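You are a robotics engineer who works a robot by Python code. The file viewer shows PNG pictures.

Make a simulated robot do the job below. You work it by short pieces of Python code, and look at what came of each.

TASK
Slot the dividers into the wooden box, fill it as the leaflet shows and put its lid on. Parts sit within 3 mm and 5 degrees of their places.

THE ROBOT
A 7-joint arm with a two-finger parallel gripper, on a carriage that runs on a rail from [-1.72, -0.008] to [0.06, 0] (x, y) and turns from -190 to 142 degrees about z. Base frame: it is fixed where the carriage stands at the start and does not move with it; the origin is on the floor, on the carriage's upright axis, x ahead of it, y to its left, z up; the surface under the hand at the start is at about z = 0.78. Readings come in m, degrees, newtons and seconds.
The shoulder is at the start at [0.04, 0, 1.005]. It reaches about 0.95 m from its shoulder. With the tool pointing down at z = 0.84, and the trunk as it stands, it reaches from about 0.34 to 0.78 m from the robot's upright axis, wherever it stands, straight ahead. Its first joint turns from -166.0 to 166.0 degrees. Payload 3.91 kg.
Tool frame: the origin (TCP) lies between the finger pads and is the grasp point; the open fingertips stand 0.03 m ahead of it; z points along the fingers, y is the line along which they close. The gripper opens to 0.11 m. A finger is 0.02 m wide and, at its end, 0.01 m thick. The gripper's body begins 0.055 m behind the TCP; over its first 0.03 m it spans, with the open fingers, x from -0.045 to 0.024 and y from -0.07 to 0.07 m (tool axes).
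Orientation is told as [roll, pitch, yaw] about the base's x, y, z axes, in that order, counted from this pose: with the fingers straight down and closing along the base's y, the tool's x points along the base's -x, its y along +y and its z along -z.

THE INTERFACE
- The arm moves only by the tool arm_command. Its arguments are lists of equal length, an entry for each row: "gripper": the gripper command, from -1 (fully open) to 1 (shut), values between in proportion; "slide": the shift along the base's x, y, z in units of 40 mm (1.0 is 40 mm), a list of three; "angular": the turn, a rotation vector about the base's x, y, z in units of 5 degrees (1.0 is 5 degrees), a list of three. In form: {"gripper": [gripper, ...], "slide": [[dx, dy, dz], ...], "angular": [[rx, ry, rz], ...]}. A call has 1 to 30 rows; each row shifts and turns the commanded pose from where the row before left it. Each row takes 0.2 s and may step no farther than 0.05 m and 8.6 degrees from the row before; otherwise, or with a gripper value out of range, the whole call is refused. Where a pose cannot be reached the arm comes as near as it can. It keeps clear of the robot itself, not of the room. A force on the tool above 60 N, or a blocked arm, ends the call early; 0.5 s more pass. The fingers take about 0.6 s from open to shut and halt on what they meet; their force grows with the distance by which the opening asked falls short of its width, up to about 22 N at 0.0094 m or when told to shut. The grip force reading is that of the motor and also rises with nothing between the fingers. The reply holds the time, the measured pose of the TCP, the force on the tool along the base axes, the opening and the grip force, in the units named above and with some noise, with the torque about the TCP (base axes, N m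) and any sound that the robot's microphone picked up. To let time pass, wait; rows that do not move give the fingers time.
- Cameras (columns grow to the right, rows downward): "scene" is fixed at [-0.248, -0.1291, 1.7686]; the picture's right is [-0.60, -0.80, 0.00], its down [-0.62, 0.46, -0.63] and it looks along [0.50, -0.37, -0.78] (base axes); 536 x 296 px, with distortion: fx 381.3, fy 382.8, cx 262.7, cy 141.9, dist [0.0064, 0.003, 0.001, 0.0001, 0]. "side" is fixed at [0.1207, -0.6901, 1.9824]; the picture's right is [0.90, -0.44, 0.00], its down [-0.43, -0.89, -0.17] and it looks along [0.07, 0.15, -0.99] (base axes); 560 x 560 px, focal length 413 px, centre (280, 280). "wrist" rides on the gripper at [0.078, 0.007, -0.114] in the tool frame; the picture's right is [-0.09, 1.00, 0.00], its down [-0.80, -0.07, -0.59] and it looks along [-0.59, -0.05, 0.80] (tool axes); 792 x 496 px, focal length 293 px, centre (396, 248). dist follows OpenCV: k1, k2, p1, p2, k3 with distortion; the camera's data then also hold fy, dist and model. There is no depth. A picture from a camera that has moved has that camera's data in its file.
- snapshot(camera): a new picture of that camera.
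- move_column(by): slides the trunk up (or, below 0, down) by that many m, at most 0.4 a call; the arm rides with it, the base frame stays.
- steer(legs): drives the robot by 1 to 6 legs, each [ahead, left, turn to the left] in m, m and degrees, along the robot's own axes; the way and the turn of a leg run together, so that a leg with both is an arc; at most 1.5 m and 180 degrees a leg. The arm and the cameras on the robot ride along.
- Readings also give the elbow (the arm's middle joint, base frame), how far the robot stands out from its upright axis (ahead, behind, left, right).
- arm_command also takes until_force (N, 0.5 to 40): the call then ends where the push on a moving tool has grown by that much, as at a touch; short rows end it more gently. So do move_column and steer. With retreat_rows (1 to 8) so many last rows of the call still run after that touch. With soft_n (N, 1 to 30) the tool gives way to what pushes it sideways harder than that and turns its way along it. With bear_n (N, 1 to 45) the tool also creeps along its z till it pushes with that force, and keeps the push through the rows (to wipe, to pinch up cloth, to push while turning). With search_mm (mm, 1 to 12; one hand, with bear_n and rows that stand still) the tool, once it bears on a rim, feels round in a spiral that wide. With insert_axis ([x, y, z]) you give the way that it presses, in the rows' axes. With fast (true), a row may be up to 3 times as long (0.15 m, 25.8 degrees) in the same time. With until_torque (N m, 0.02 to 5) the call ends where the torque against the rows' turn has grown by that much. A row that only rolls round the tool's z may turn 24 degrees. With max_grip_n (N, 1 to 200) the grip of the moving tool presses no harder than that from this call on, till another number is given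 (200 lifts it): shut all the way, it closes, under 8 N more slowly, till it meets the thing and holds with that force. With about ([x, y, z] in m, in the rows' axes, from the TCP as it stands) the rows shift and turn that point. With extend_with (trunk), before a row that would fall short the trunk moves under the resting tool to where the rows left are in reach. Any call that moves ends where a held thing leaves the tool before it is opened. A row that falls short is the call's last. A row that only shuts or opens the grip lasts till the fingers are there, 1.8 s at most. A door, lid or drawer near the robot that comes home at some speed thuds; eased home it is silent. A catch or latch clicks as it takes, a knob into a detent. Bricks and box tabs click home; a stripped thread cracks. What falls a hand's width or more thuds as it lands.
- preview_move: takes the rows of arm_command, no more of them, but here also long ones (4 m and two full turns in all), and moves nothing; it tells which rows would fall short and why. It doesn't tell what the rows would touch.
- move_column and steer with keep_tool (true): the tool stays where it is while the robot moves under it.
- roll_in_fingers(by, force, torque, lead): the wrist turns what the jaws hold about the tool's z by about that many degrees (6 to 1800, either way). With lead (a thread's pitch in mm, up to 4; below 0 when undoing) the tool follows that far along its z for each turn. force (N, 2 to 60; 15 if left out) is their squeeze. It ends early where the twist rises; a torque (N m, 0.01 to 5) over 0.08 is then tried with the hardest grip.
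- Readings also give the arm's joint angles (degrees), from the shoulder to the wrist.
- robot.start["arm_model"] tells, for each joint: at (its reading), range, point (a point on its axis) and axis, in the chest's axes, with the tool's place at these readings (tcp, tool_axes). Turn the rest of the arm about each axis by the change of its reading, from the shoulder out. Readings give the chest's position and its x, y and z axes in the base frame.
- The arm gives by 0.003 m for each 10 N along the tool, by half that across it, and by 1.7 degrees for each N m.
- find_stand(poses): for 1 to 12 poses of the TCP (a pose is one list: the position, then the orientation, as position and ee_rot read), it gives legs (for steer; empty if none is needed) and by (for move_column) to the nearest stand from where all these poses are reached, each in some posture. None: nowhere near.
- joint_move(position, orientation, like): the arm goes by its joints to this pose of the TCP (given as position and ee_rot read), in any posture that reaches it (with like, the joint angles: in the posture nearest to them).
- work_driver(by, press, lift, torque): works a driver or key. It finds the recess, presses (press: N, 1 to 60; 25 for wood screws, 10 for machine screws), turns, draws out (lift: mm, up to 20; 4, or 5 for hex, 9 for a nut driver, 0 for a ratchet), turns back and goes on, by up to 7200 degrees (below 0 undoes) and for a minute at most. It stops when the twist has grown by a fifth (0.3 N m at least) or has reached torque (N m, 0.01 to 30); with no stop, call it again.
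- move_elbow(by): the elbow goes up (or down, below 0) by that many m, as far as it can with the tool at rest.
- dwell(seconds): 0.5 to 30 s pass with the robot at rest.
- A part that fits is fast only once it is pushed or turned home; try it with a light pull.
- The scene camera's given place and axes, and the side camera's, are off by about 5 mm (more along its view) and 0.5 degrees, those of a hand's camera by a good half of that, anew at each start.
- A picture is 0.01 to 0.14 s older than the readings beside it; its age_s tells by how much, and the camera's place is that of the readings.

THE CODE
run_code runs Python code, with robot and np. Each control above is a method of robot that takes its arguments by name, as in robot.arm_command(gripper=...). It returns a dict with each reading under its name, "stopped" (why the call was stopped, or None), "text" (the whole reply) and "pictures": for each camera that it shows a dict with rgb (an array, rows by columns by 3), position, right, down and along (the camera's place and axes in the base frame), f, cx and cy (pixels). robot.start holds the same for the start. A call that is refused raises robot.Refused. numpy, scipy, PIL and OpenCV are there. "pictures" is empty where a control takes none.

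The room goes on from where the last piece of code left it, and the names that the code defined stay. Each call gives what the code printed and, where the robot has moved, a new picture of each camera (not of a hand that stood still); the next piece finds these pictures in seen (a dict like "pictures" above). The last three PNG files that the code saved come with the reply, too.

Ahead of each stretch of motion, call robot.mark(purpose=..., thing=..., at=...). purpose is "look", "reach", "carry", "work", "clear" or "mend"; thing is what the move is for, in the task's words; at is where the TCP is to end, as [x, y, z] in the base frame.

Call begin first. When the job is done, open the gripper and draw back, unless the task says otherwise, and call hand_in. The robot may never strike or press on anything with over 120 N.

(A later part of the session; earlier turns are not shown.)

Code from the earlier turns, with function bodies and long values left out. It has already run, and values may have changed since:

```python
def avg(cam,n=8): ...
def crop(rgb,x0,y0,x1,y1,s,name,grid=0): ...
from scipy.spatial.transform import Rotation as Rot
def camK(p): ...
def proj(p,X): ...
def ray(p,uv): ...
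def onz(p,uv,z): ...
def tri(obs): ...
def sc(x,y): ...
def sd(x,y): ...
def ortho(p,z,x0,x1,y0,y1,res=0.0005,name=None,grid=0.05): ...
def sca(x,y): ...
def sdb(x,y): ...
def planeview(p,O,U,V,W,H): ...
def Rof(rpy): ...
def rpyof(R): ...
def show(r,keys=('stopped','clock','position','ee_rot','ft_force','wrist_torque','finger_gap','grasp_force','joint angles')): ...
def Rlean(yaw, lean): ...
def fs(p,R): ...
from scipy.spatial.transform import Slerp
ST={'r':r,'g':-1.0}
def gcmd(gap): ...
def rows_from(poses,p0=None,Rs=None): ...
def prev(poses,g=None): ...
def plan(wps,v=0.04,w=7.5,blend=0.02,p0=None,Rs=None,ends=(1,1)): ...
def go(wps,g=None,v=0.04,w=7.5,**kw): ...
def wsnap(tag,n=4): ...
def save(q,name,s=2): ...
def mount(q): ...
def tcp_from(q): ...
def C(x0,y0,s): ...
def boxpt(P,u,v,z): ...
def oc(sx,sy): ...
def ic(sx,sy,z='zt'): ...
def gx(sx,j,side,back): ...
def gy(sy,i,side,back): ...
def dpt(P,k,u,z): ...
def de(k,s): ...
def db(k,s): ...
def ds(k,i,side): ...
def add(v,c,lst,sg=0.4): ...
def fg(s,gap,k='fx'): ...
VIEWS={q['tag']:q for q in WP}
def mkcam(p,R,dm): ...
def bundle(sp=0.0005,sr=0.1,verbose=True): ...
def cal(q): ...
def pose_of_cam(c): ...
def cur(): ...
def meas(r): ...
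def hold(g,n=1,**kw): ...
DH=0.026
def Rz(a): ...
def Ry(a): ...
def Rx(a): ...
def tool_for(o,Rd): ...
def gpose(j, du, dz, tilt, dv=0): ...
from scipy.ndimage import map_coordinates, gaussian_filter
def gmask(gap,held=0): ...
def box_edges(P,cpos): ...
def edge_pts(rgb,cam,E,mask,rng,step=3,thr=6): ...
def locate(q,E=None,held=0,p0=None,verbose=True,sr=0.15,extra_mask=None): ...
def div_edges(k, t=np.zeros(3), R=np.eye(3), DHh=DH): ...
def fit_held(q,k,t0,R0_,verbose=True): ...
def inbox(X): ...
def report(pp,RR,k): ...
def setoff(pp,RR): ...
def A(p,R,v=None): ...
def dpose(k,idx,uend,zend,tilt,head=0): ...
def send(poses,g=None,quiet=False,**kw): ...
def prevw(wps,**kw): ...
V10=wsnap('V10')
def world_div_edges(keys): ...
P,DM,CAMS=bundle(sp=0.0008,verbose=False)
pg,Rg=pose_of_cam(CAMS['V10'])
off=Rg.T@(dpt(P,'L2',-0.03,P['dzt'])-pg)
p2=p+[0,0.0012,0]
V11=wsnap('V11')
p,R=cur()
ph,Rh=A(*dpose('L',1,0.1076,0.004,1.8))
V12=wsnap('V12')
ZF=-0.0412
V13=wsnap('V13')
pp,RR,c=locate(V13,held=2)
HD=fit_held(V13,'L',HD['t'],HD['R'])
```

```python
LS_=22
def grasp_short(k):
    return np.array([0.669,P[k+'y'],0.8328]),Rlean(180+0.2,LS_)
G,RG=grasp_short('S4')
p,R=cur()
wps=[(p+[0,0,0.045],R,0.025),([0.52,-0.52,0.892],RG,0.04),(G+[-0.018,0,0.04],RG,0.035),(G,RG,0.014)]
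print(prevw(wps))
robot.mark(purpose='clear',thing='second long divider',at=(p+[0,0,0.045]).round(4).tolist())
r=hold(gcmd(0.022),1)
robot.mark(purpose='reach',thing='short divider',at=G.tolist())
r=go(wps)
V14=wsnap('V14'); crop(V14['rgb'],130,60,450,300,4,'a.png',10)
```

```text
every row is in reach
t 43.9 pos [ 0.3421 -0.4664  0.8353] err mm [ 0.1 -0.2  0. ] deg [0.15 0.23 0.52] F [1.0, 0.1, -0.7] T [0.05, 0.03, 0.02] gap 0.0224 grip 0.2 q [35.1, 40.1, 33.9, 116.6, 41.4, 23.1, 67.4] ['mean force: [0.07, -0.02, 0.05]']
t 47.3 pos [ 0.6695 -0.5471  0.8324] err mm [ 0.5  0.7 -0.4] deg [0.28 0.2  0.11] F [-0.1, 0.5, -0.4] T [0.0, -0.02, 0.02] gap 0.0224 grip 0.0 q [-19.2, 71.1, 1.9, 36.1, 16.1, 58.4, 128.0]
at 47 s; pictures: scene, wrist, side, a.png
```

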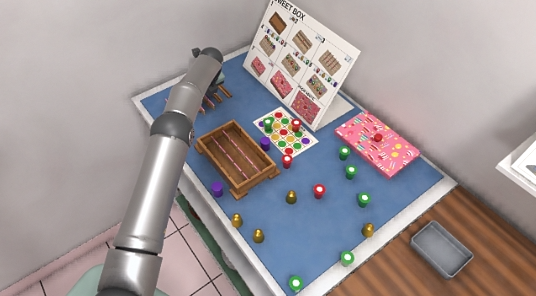

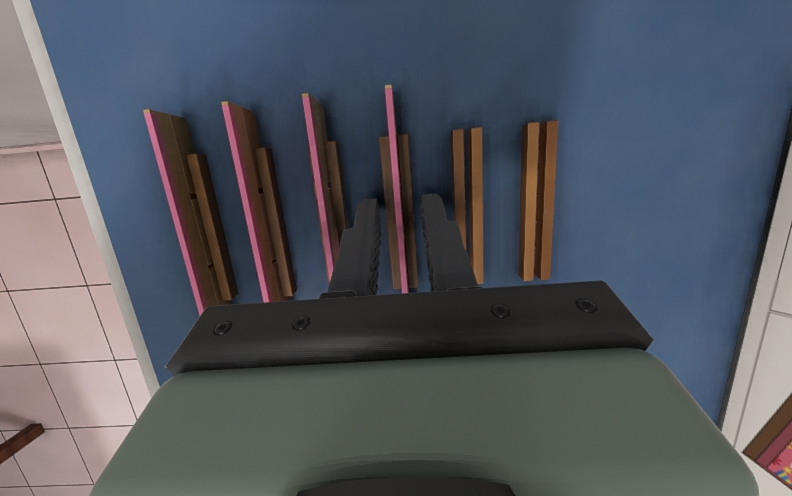

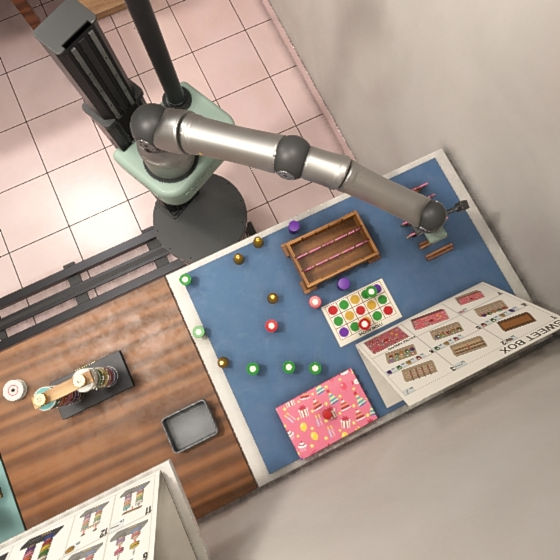

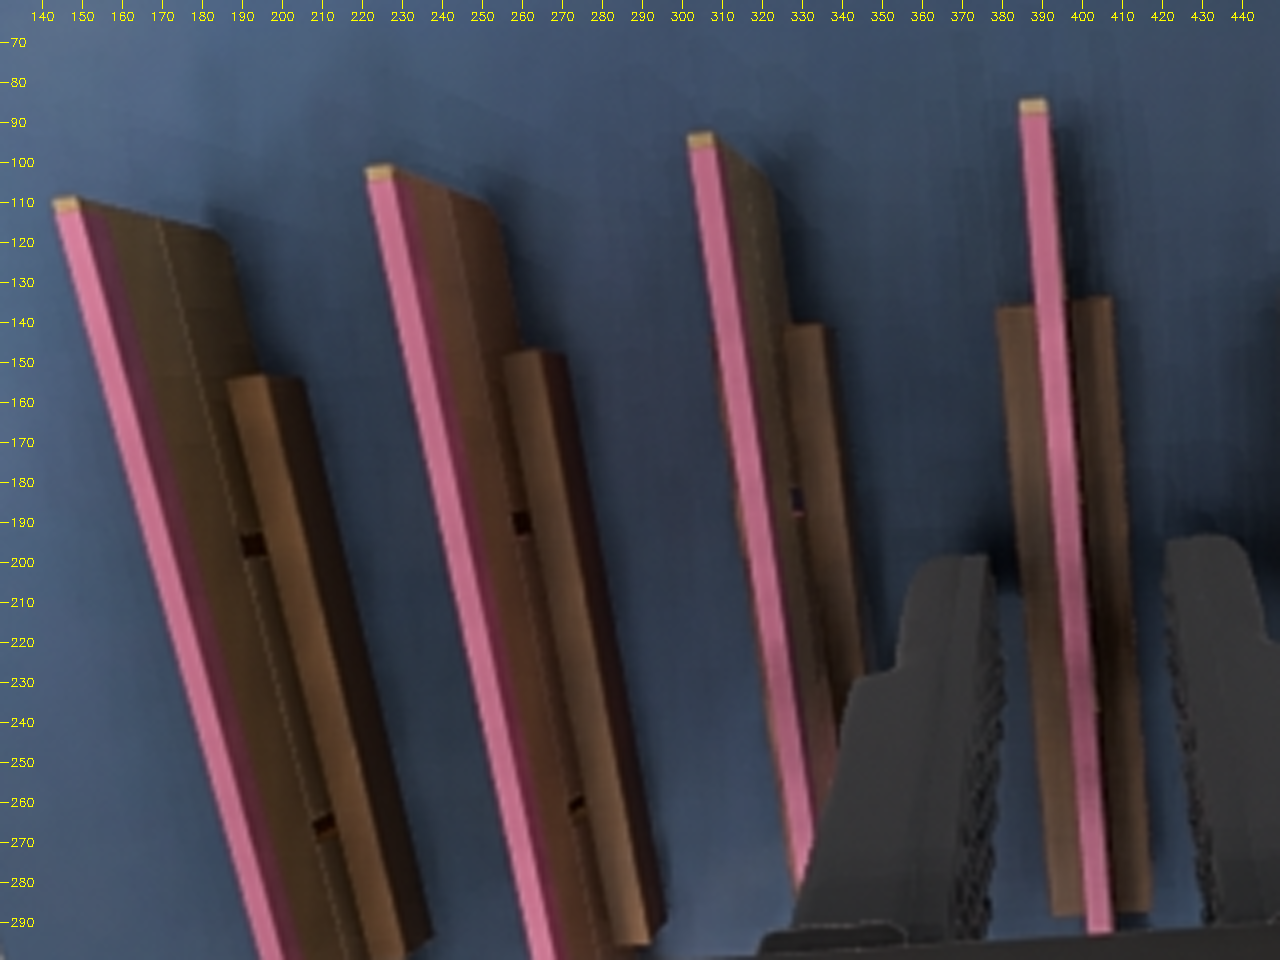

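```python
VIEWS['V14']=V14
add('V14',C(130,60,4),[(de('S1',1),(64,197)),(de('S2',1),(379,165)),(de('S3',1),(700,132)),(de('S4',1),(1032,99))],0.3)
P,DM,CAMS=bundle(sp=0.0008,verbose=False); BY=np.degrees(P['byaw'])
pg,Rg=pose_of_cam(CAMS['V14']); print(pg,rpyof(Rg),DM,{k:round(float(P[k]),4) for k in ('bx','by','byaw','zt','dzt','LS')})
def pink_end(q,guess):
    # pink stripe: centre line and the row where the pink ends (far end)
    im=q['rgb'].astype(float); pk=im[...,0]-im[...,1]-0.8*np.clip(im[...,1]-im[...,2],-5,None)
    u0,v0=guess; rows=np.arange(int(v0)+10,min(int(v0)+100,185)); cs=[]
    for v in rows:
        c=int(u0+(v-v0)*0.082); xs=np.arange(c-8,c+9); w=np.clip(pk[v,xs]-0.55*pk[v,xs].max(),0,None); cs.append(w@xs/w.sum())
    k=np.polyfit(rows,cs,1); vs=np.arange(v0-8,v0+16,0.1)
    pr=np.mean([map_coordinates(pk,[vs,np.polyval(k,vs)+o],order=1) for o in (-1,0,1)],0)
    hi=pr[-40:].mean(); i=len(pr)-1
    while pr[i]>0.55*hi and i>0: i-=1
    return np.array([np.polyval(k,vs[i]),vs[i]]),k
e0=np.array(C(130,60,4)(1032,99)); pe,k_=pink_end(V14,e0); DPE=e0-pe; print(pe,DPE)
HS0=dict(t=Rg.T@(dpt(P,'S4',0,P['dzt']-DH)-pg),R=Rlean(180,rpyof(Rg)[1]).T); HS0['t'][1]=0
def held_short(q,H):
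    # keep the height of the top edge, take the place along it and the line from the picture
    cam=mkcam(np.zeros(3),np.eye(3),DM); top=H['t']+H['R']@[P['LS']/2,0,DH]
    pe,k=pink_end(q,proj(cam,top)); n=H['R'][:,2]
    def hit(uv):
        c,v=ray(cam,uv); return c+v*((top-c)@n)/(v@n)
    a=hit(pe+DPE); b=hit([np.polyval(k,180),180]); ex=(a-b)/np.linalg.norm(a-b)
    R=np.c_[ex,np.cross(n,ex),n]; t=a-R@[P['LS']/2,0,DH]
    print('held short: end px',pe.round(2),'shift mm',(H['R'].T@(t-H['t'])*1000).round(2),'yaw',np.degrees(np.arcsin(ex@H['R'][:,1])).round(2))
    return dict(t=t,R=R)
held_short(V14,HS0)
p,R=cur(); r=send([(p+[0,0.0005,0],R)]*2,g=1.0)
HD=HS0; ST['op']=np.zeros(3); ST['oR']=np.eye(3)
def carry_short(i):
    p,R=cur(); ph,Rh=A(*dpose('S',i,0.0647,0.004,2.8,90))
    Rm=Slerp([0,1],Rot.from_matrix([R,Rh]))(0.08).as_matrix()
    wps=[(p+[0,0,0.018],R,0.012),(p+[-0.015,0.003,0.060],Rm,0.03),(ph+[0.012,0,0.014],Rh,0.04),(ph,Rh,0.012)]
    t=prevw(wps); print(t)
    assert 'every row' in t
    robot.mark(purpose='carry',thing='short divider',at=dpose('S',i,0.0655,ZF,0,90)[0].round(4).tolist())
    return go(wps)
r=carry_short(1)
V15=wsnap('V15'); crop(V15['rgb'],290,0,750,300,3,'a.png',10)
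pp,RR,c=locate(V15,held=2); HD=held_short(V15,HS0); report(pp,RR,'S')
```

```text
[ 0.6702 -0.5486  0.8318] [  -0.2033   21.8297 -179.8466] [ 0.0026 -0.0023  0.0007  0.0008  0.0022  0.0019] {'bx': 0.3864, 'by': -0.489, 'byaw': 0.0047, 'zt': 0.8339, 'dzt': 0.8136, 'LS': 0.1311}
[387.9945  87.85  ] [-0.4945 -3.6   ]
held short: end px [388.    87.89] shift mm [-0.02  0.69  0.  ] yaw 0.01
t 48.1 pos [ 0.6695 -0.547   0.8326] err mm [ 0.5  0.3 -0.2] deg [0.18 0.2  0.07] F [-0.4, 0.2, -0.4] T [-0.02, -0.01, 0.0] gap 0.0022 grip 22.1 q [-19.2, 71.1, 1.9, 36.1, 16.1, 58.4, 127.9] 
every row is in reach
t 51.9 pos [ 0.323  -0.4938  0.8849] err mm [ 1.1  0.9 -0.7] deg [-0.03 -0.    0.03] F [0.2, -0.2, -0.3] T [-0.01, 0.02, 0.02] gap 0.0022 grip 22.3 q [12.9, 41.4, 18.4, 88.1, -3.7, 69.1, 29.7] 
locate: n 504 med|e| 0.07 pose [ 0.3218 -0.4954  0.8849] [ -0.225   19.1713 -89.6249] shift [-0.2  0.2  1.6]
held short: end px [390.58  87.89] shift mm [-0.13  0.37  0.  ] yaw -0.77
 end 1 bottom [-64.55  63.98   3.48] top [-64.46  65.18  29.45]
 end -1 bottom [-65.87 -67.     9.56] top [-65.78 -65.8   35.54]
at 52 s; pictures: scene, wrist, side, a.png
```

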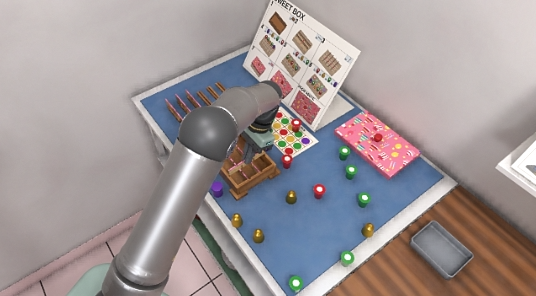

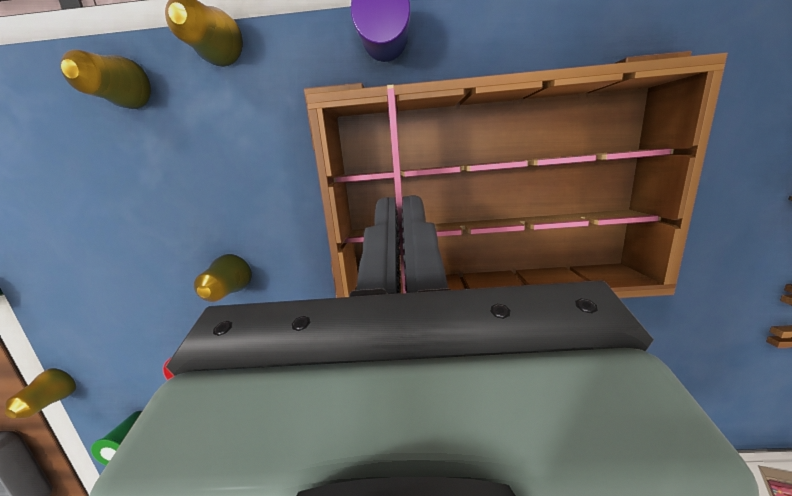

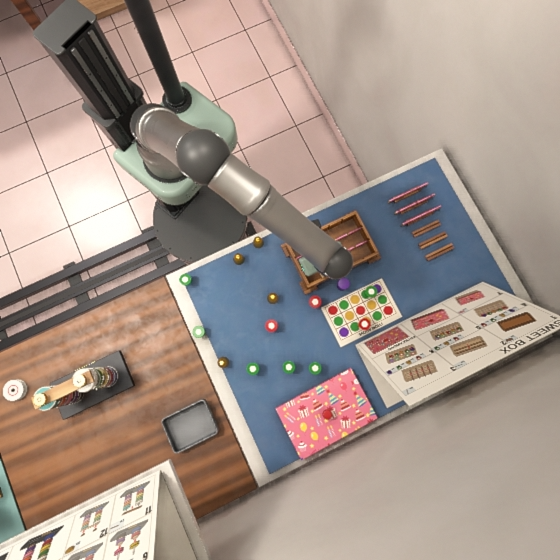

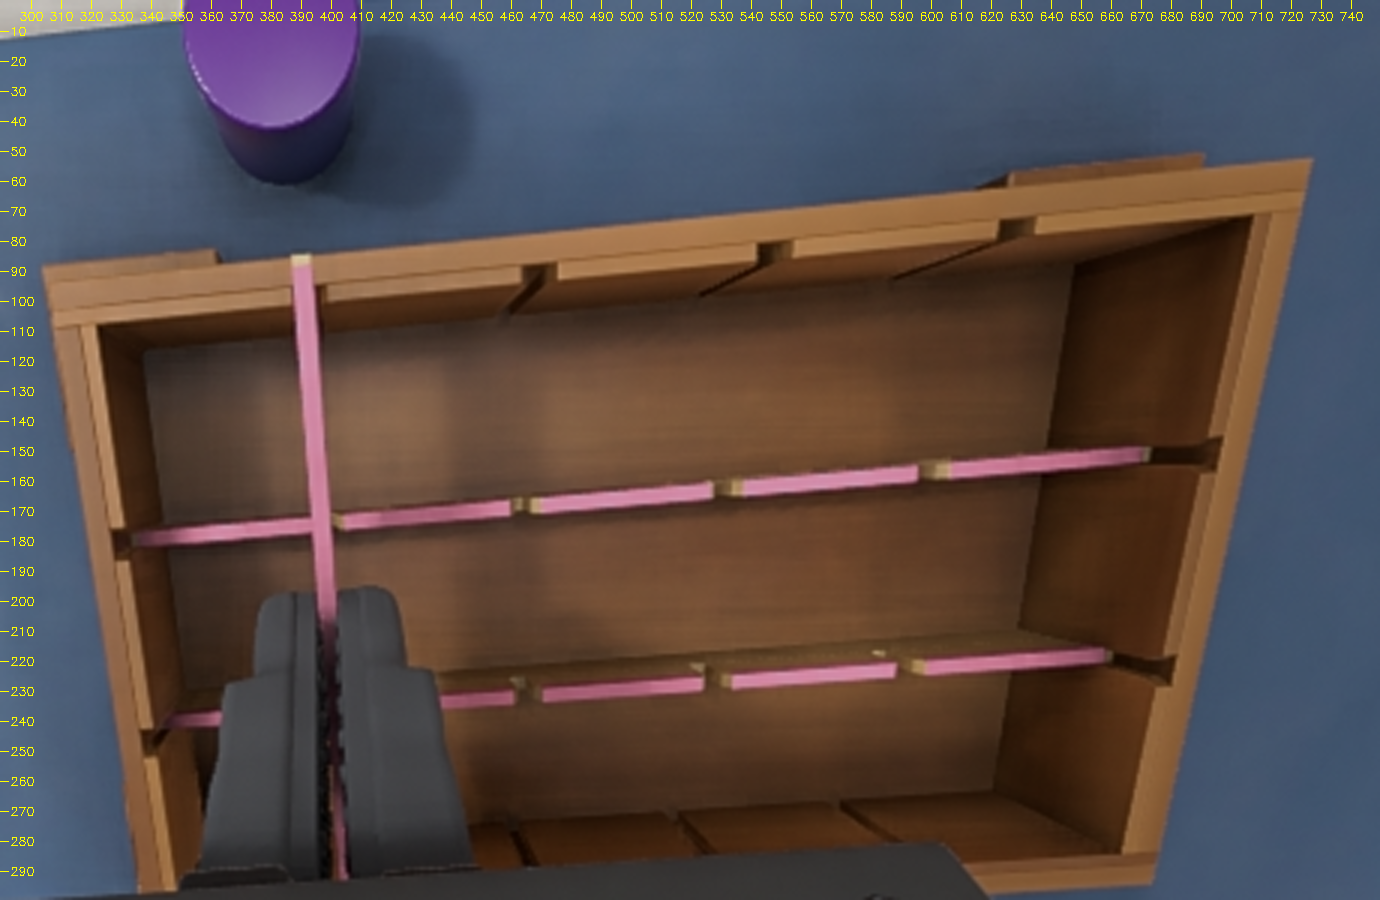

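```python
def pink_end(q,guess):
    im=q['rgb'].astype(float); pk=im[...,0]-im[...,1]-0.8*np.clip(im[...,1]-im[...,2],-5,None)
    u0,v0=guess; rows=[]; cs=[]
    for v in np.arange(int(v0)+10,194):
        c=int(u0+(v-v0)*0.082); xs=np.arange(c-9,c+10); row=pk[v,xs]
        bg=max(row[:3].mean(),row[-3:].mean())
        if bg>0.5*row.max(): continue
        w=np.clip(row-(0.6*row.max()+0.4*bg),0,None); w=np.minimum(w,0.6*w.max()); cs.append(w@xs/w.sum()); rows.append(v)
    rows=np.array(rows);cs=np.array(cs); ok=np.ones(len(rows),bool)
    for it in range(3):
        k=np.polyfit(rows[ok],cs[ok],1); ok=abs(cs-np.polyval(k,rows))<0.4
    vs=np.arange(v0-8,v0+16,0.1)
    pr=np.mean([map_coordinates(pk,[vs,np.polyval(k,vs)+o],order=1) for o in (-1,0,1)],0)
    hi=pr[-40:].mean(); i=len(pr)-1
    while pr[i]>0.55*hi and i>0: i-=1
    print('  line',k.round(4),'n',ok.sum(),'of',len(ok))
    return np.array([np.polyval(k,vs[i]),vs[i]]),k
DPE=np.array([-0.29,-3.6])
held_short(V14,HS0)
HD=held_short(V15,HS0); report(pp,RR,'S')
crop(V15['rgb'],365,75,430,205,10,'a.png',10)
```

```text
line [  0.0797 380.9815] n 100 of 100
held short: end px [387.98  87.89] shift mm [-0.03  0.7  -0.  ] yaw -0.08
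  line [  0.0748 383.6541] n 93 of 93
held short: end px [390.24  87.99] shift mm [-0.17 -0.14 -0.  ] yaw -0.26
 end 1 bottom [-64.61  63.94   3.48] top [-64.52  65.14  29.45]
 end -1 bottom [-64.78 -67.05   9.56] top [-64.68 -65.84  35.53]
at 52 s; pictures: a.png
```

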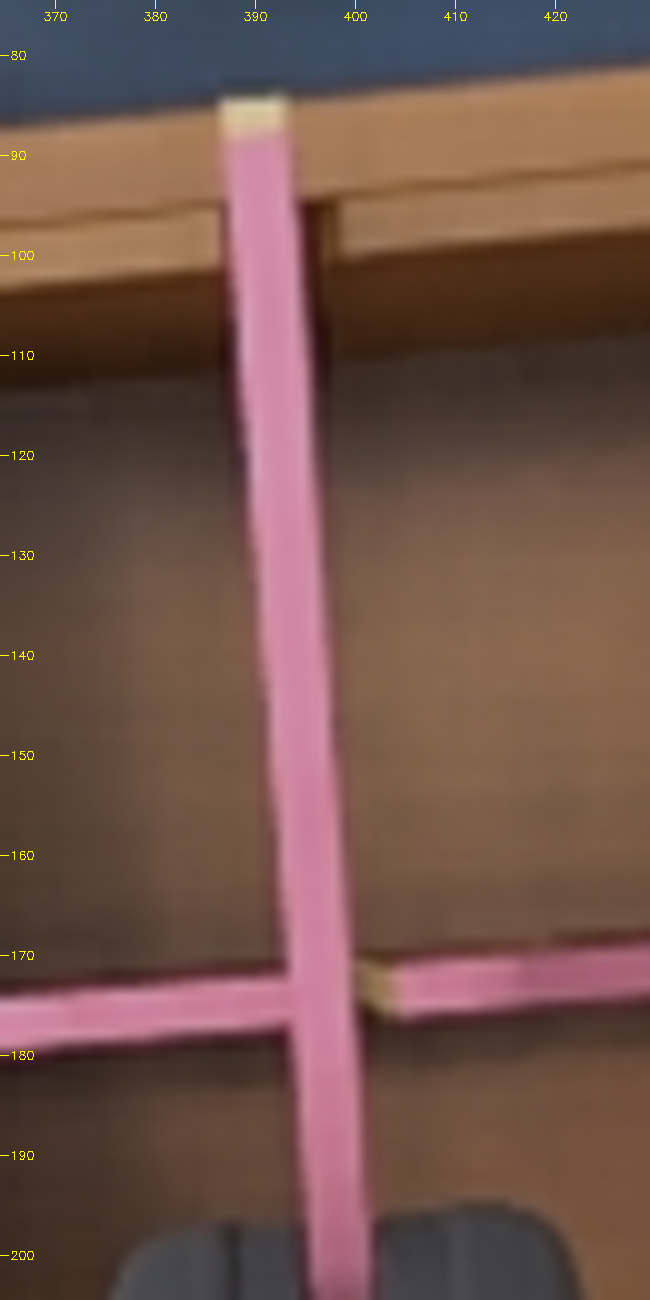

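```python
def insert_short(i,pp,RR):
    setoff(pp,RR)
    robot.mark(purpose='work',thing='short divider',at=dpose('S',i,0.0655,ZF,0,90)[0].round(4).tolist())
    D=lambda u,z,t,v: A(*dpose('S',i,u,z,t,90),v)
    r=go([D(0.0647,0.0005,2.8,0.003),D(0.0648,-0.003,2.7,0.004),D(0.0660,-0.004,2.4,0.002),D(0.0660,-0.006,0,0.003),D(0.0655,-0.014,0,0.005),D(0.0655,ZF+0.003,0,0.005),D(0.0655,ZF-0.003,0,0.0015)],w=1.2,until_force=3)
    q=wsnap('ins'); crop(q['rgb'],150,0,750,300,2.5,'a.png',20)
    pp,RR,c=locate(q,held=2)
    global HD
    HD=held_short(q,HD); report(pp,RR,'S'); return pp,RR
pp,RR=insert_short(1,pp,RR)
```

```text
t 55.7 pos [ 0.3207 -0.4948  0.837 ] err mm [-1.2  0.4  0. ] deg [-0.19  0.12  0.11] F [0.0, -0.1, -0.2] T [-0.02, 0.0, 0.01] gap 0.0022 grip 22.3 q [13.6, 47.1, 19.1, 87.2, -4.6, 66.9, 29.5] ['touch in row 17 of 17']
locate: n 587 med|e| 0.1 pose [ 0.3218 -0.4964  0.8375] [ -0.0547  21.7244 -89.5324] shift [-0.7 -0.7  1.2]
  line [  0.0766 383.2727] n 91 of 91
held short: end px [390.09  88.99] shift mm [-0.42 -0.01  0.  ] yaw 0.1
 end 1 bottom [-64.59  64.57 -40.73] top [-64.57  64.62 -14.73]
 end -1 bottom [-64.46 -66.56 -40.49] top [-64.44 -66.51 -14.49]
at 56 s; pictures: scene, wrist, side, a.png
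```

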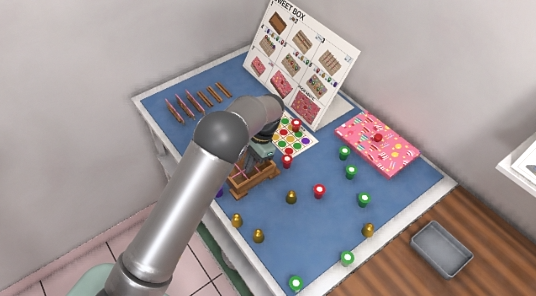

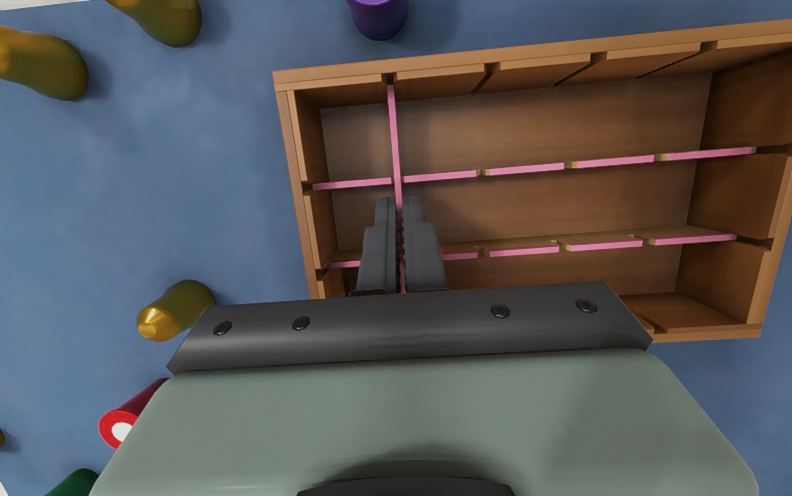

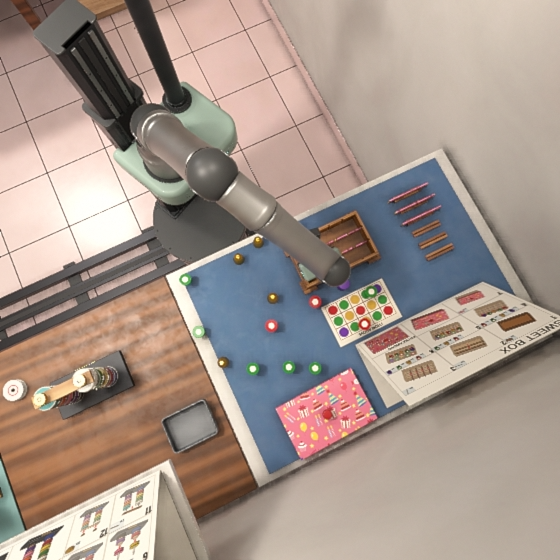

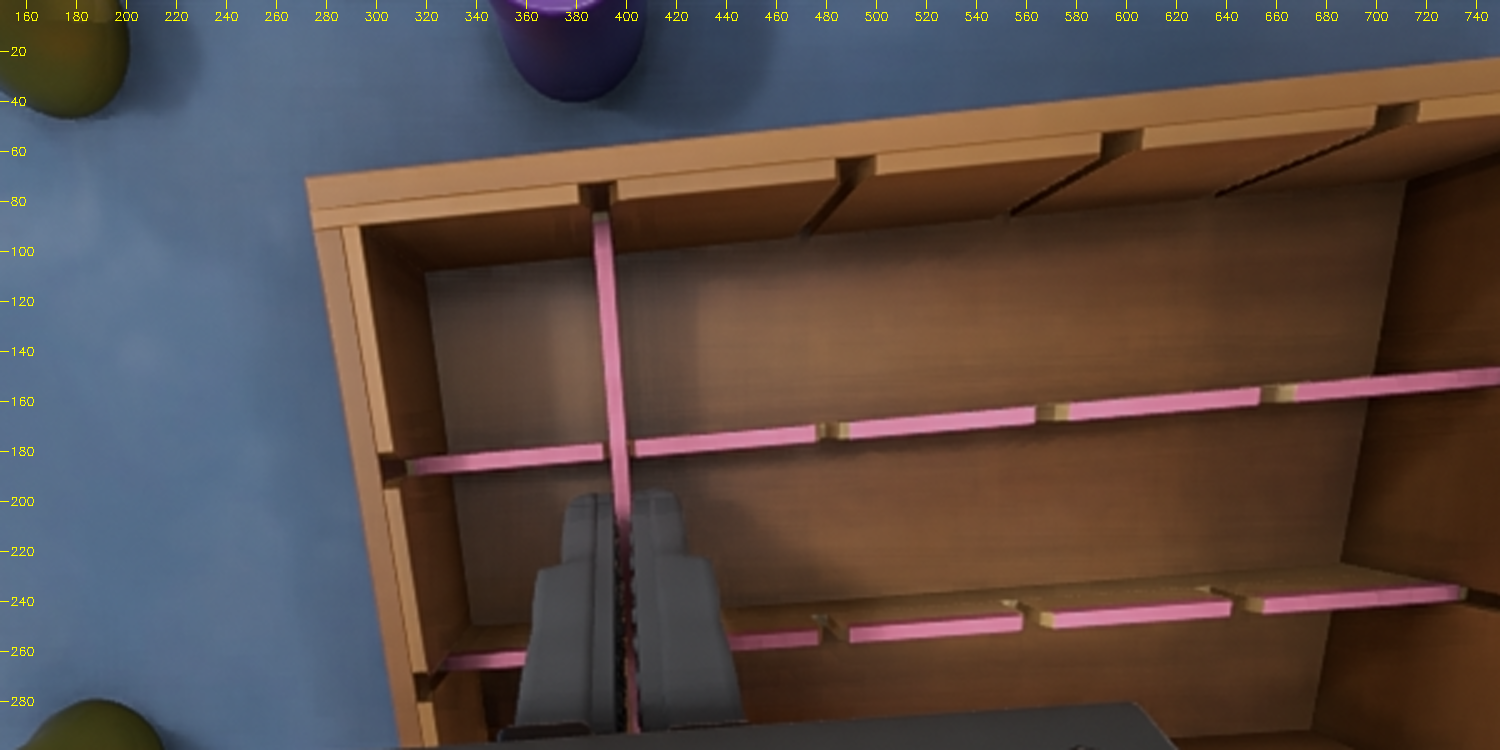

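```python
def fetch_short(k,i):
    global HD
    G,RG=grasp_short(k); G=G+[-0.0005,0.0005,0]
    p,R=cur()
    wps=[(p+[0,0,0.042],R,0.025),(G+[-0.022,0,0.045],RG,0.04),(G,RG,0.014)]
    t=prevw(wps); print(t); assert 'every row' in t
    robot.mark(purpose='clear',thing='short divider',at=(p+[0,0,0.042]).round(4).tolist())
    r=hold(gcmd(0.020),1,quiet=True)
    robot.mark(purpose='reach',thing='short divider',at=G.round(4).tolist())
    r=go(wps); assert not r['stopped']
    q=wsnap('g'+k); H=held_short(q,HS0); crop(q['rgb'],130,60,480,300,3,'b.png',20)
    off=(H['t']+H['R']@[0,0,DH])[1]; print('side offset',off); assert abs(off)<0.003
    p,R=cur(); r=send([(p+[0,-off,0],R)]*2,g=1.0); assert 0.001<r['finger_gap']<0.004
    HD=dict(t=H['t']*[1,0,1],R=HS0['R']); ST['op']=np.array([0,0.0005,0]); ST['oR']=np.eye(3)
    r=carry_short(i); assert not r['stopped']
    q=wsnap('h'+k); crop(q['rgb'],150,0,750,300,2.5,'a.png',20)
    pp,RR,c=locate(q,held=2); HD=held_short(q,HD); report(pp,RR,'S'); return pp,RR
pp,RR=fetch_short('S3',2)
```

```text
every row is in reach
t 56.2 pos [ 0.3207 -0.4948  0.837 ] err mm [-1.2  0.4  0. ] deg [-0.19  0.12  0.11] F [0.3, -0.3, 0.0] T [0.02, -0.02, -0.02] gap 0.0201 grip 0.1 q [13.6, 47.1, 19.1, 87.2, -4.6, 66.9, 29.5] ['mean force: [-0.49, -0.37, 0.12]']
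t 60.4 pos [ 0.6687 -0.5087  0.8339] err mm [ 0.2 -1.4  1.1] deg [0.18 0.4  0.27] F [0.4, -0.3, 0.1] T [0.04, 0.0, 0.01] gap 0.0201 grip 0.1 q [-22.1, 63.5, -0.1, 51.5, 19.2, 50.6, 126.7] 
  line [  0.0789 380.7806] n 100 of 100
held short: end px [387.63  86.89] shift mm [ 0.41  0.9  -0.  ] yaw -0.14
side offset -0.000898949010272101
t 61.2 pos [ 0.6682 -0.5067  0.8336] err mm [-0.3 -0.3  0.8] deg [0.18 0.3  0.27] F [0.4, -0.1, -0.6] T [-0.02, -0.02, 0.01] gap 0.0023 grip 22.1 q [-22.0, 63.3, 0.0, 52.0, 19.3, 50.3, 126.6] 
every row is in reach
t 64.9 pos [ 0.3643 -0.4958  0.8864] err mm [-0.6 -1.4  0.8] deg [-0.13  0.38  0.16] F [0.0, 0.5, -0.2] T [0.01, 0.0, -0.01] gap 0.0023 grip 22.1 q [7.7, 43.5, 17.0, 83.3, -2.3, 71.0, 32.6] 
locate: n 472 med|e| 0.07 pose [ 0.3635 -0.4955  0.8857] [ -0.3981  19.1033 -89.6901] shift [-0.4 -1.4  1.1]
  line [  0.0746 383.6539] n 94 of 94
held short: end px [390.1   86.43] shift mm [ 0.09 -0.12 -0.  ] yaw -0.28
 end 1 bottom [-22.99  64.19   4.11] top [-22.82  65.43  30.08]
 end -1 bottom [-23.19 -66.79  10.35] top [-23.02 -65.55  36.32]
at 65 s; pictures: scene, wrist, side, b.png, a.png
```

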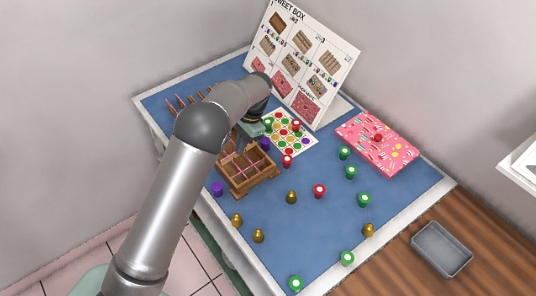

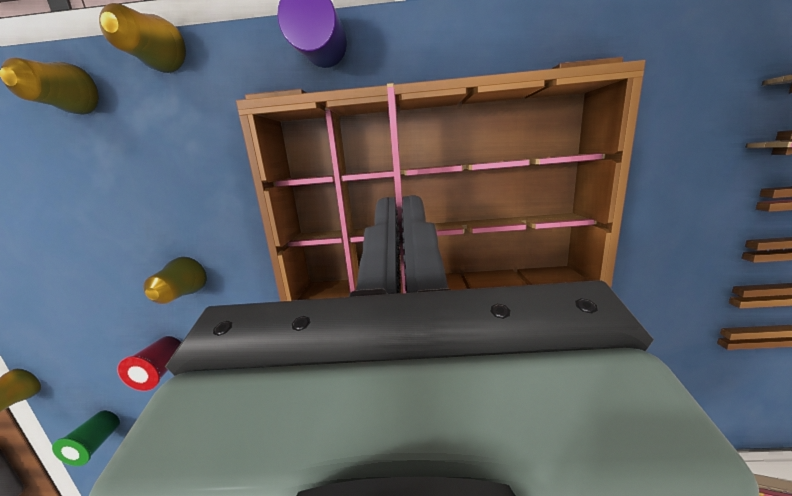

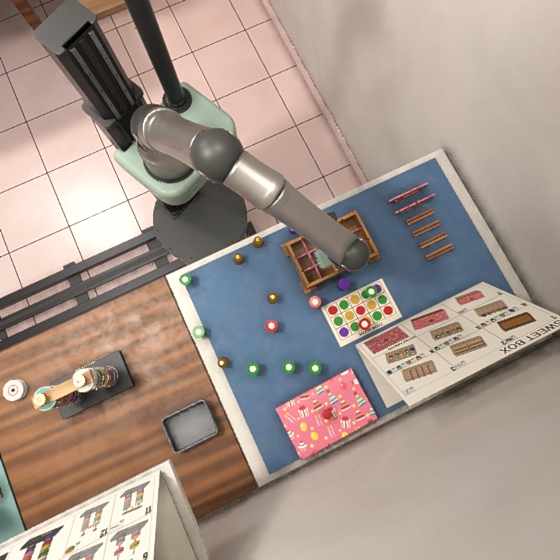

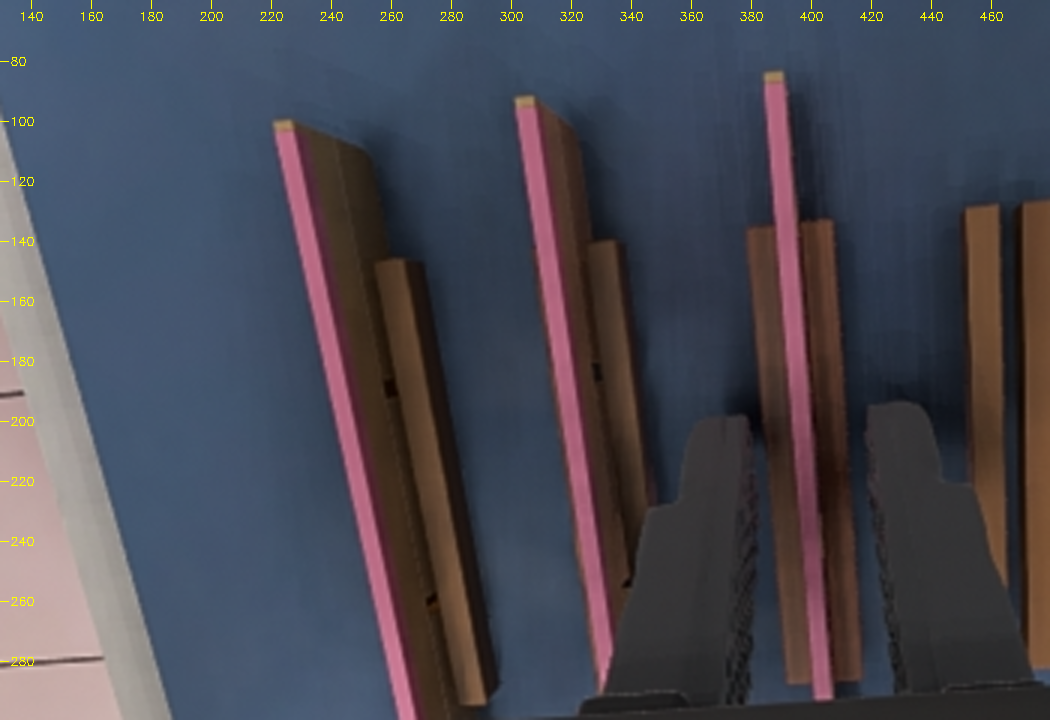

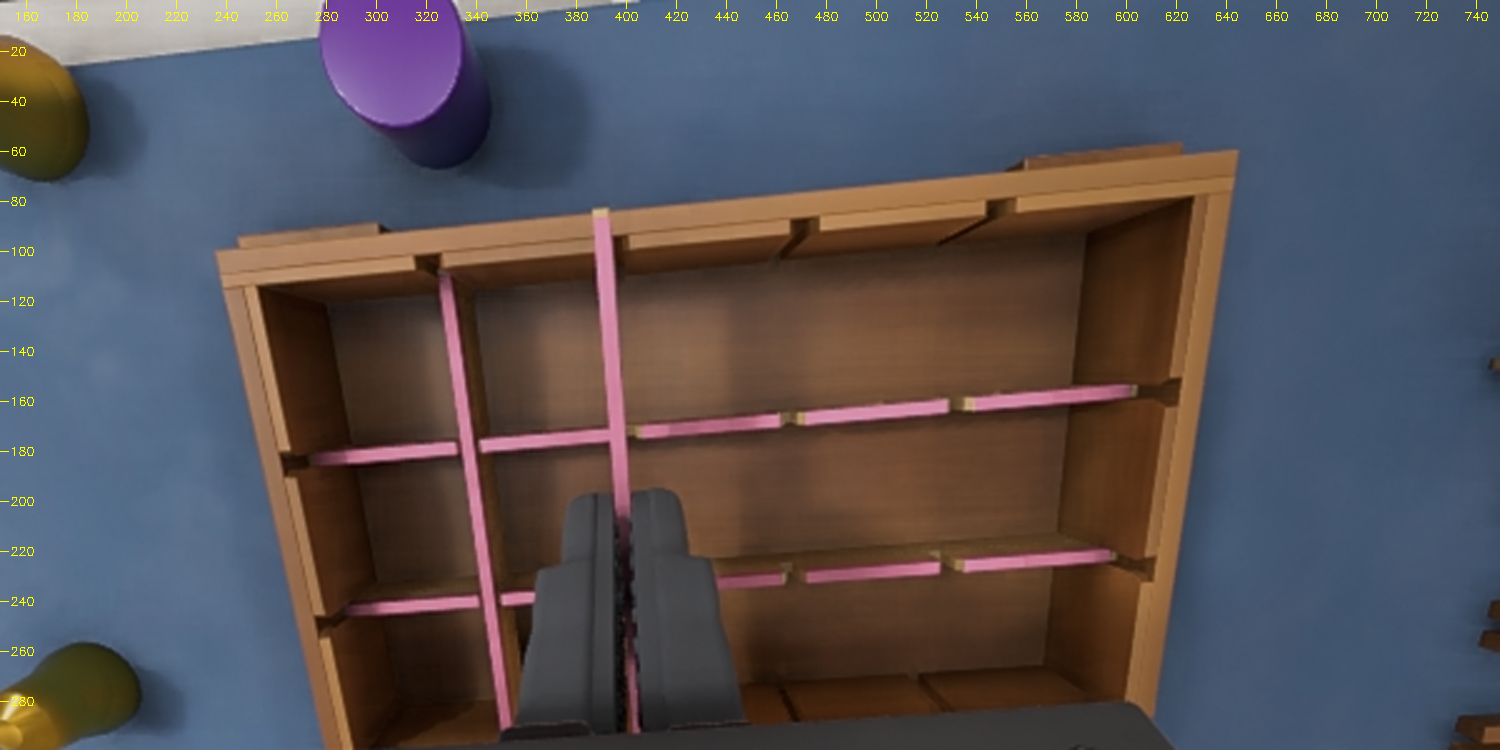

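```python
pp,RR=insert_short(2,pp,RR)
```

```text
t 68.8 pos [ 0.3648 -0.4956  0.8389] err mm [-1.4 -0.4  0. ] deg [-0.36  0.19  0.05] F [-0.2, 0.3, 0.5] T [0.01, -0.03, 0.01] gap 0.0023 grip 22.2 q [7.7, 48.9, 16.7, 82.2, -1.9, 68.8, 31.2] ['touch in row 17 of 17']
locate: n 643 med|e| 0.12 pose [ 0.3651 -0.4965  0.8376] [  0.1405  21.5929 -89.4229] shift [-0.5 -0.6  0.4]
  line [  0.0764 383.36  ] n 93 of 93
held short: end px [390.07  87.83] shift mm [-0.59 -0.06  0.  ] yaw 0.11
 end 1 bottom [-21.24  64.64 -40.8 ] top [-21.3   64.75 -14.8 ]
 end -1 bottom [-21.04 -66.49 -40.26] top [-21.1  -66.38 -14.26]
at 69 s; pictures: scene, wrist, side, a.png
```

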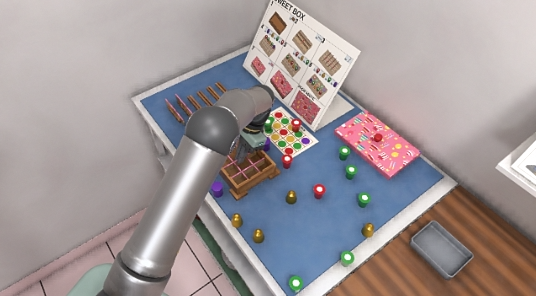

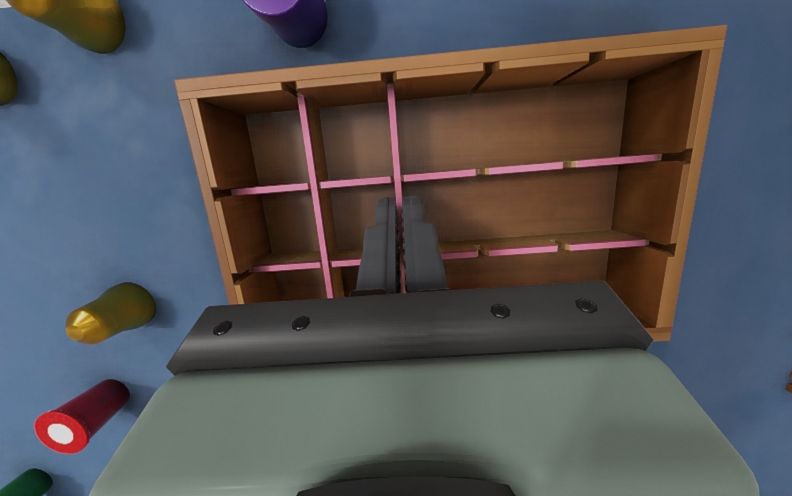

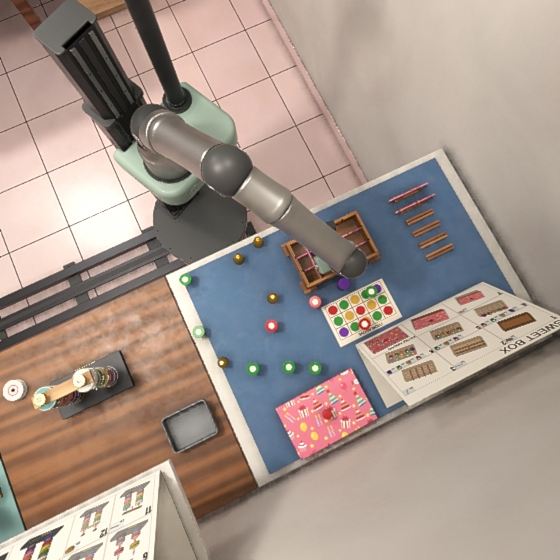

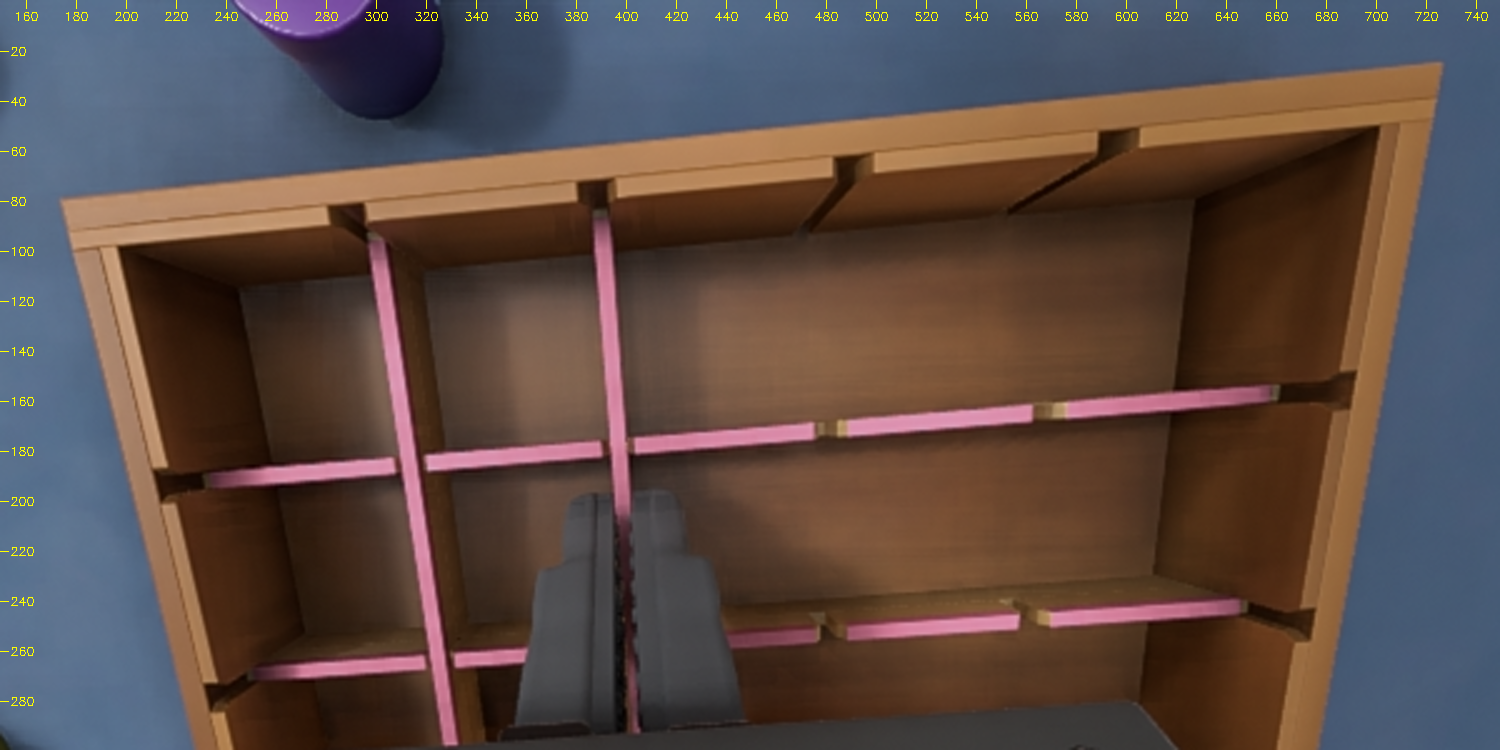

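```python
pp,RR=fetch_short('S2',3)
```

```text
every row is in reach
t 69.3 pos [ 0.3648 -0.4956  0.8389] err mm [-1.4 -0.4  0. ] deg [-0.36  0.19  0.05] F [0.0, 1.0, -0.6] T [-0.01, 0.03, 0.0] gap 0.0204 grip 0.1 q [7.7, 49.0, 16.7, 82.2, -1.9, 68.8, 31.2] ['mean force: [0.22, -0.2, -0.01]']
t 73.5 pos [ 0.6699 -0.468   0.8333] err mm [ 1.4 -0.7  0.5] deg [-0.   0.3  0.3] F [-0.6, -0.4, -0.6] T [0.0, 0.0, -0.01] gap 0.0204 grip 0.1 q [-25.6, 58.1, -2.0, 62.4, 22.2, 44.8, 126.0] 
  line [  0.0772 381.7219] n 100 of 100
held short: end px [388.41  86.69] shift mm [ 0.46  0.6  -0.  ] yaw -0.2
side offset -0.0005974674501956839
t 74.3 pos [ 0.6699 -0.468   0.8333] err mm [ 1.4 -1.3  0.5] deg [-0.   0.3  0.3] F [0.1, -0.1, 0.3] T [-0.02, 0.01, -0.01] gap 0.0024 grip 21.9 q [-25.6, 58.1, -2.0, 62.4, 22.2, 44.8, 125.9] 
every row is in reach
t 78.2 pos [ 0.4079 -0.4952  0.8861] err mm [-0.1 -1.   0.5] deg [-0.03  0.09 -0.04] F [-0.1, -0.7, -0.6] T [0.01, -0.01, 0.01] gap 0.0023 grip 21.6 q [2.4, 46.5, 15.1, 77.2, -0.4, 73.1, 34.9] 
locate: n 461 med|e| 0.09 pose [ 0.4073 -0.4958  0.8848] [ -0.071   19.176  -89.7615] shift [ 0.2 -1.3  0.7]
  line [  0.0738 383.7859] n 91 of 94
held short: end px [390.16  86.31] shift mm [ 0.09 -0.1   0.  ] yaw -0.32
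 end 1 bottom [21.23 63.84  3.34] top [21.26 65.04 29.31]
 end -1 bottom [ 20.5  -67.15   9.41] top [ 20.53 -65.94  35.39]
at 78 s; pictures: scene, wrist, side, b.png, a.png
```

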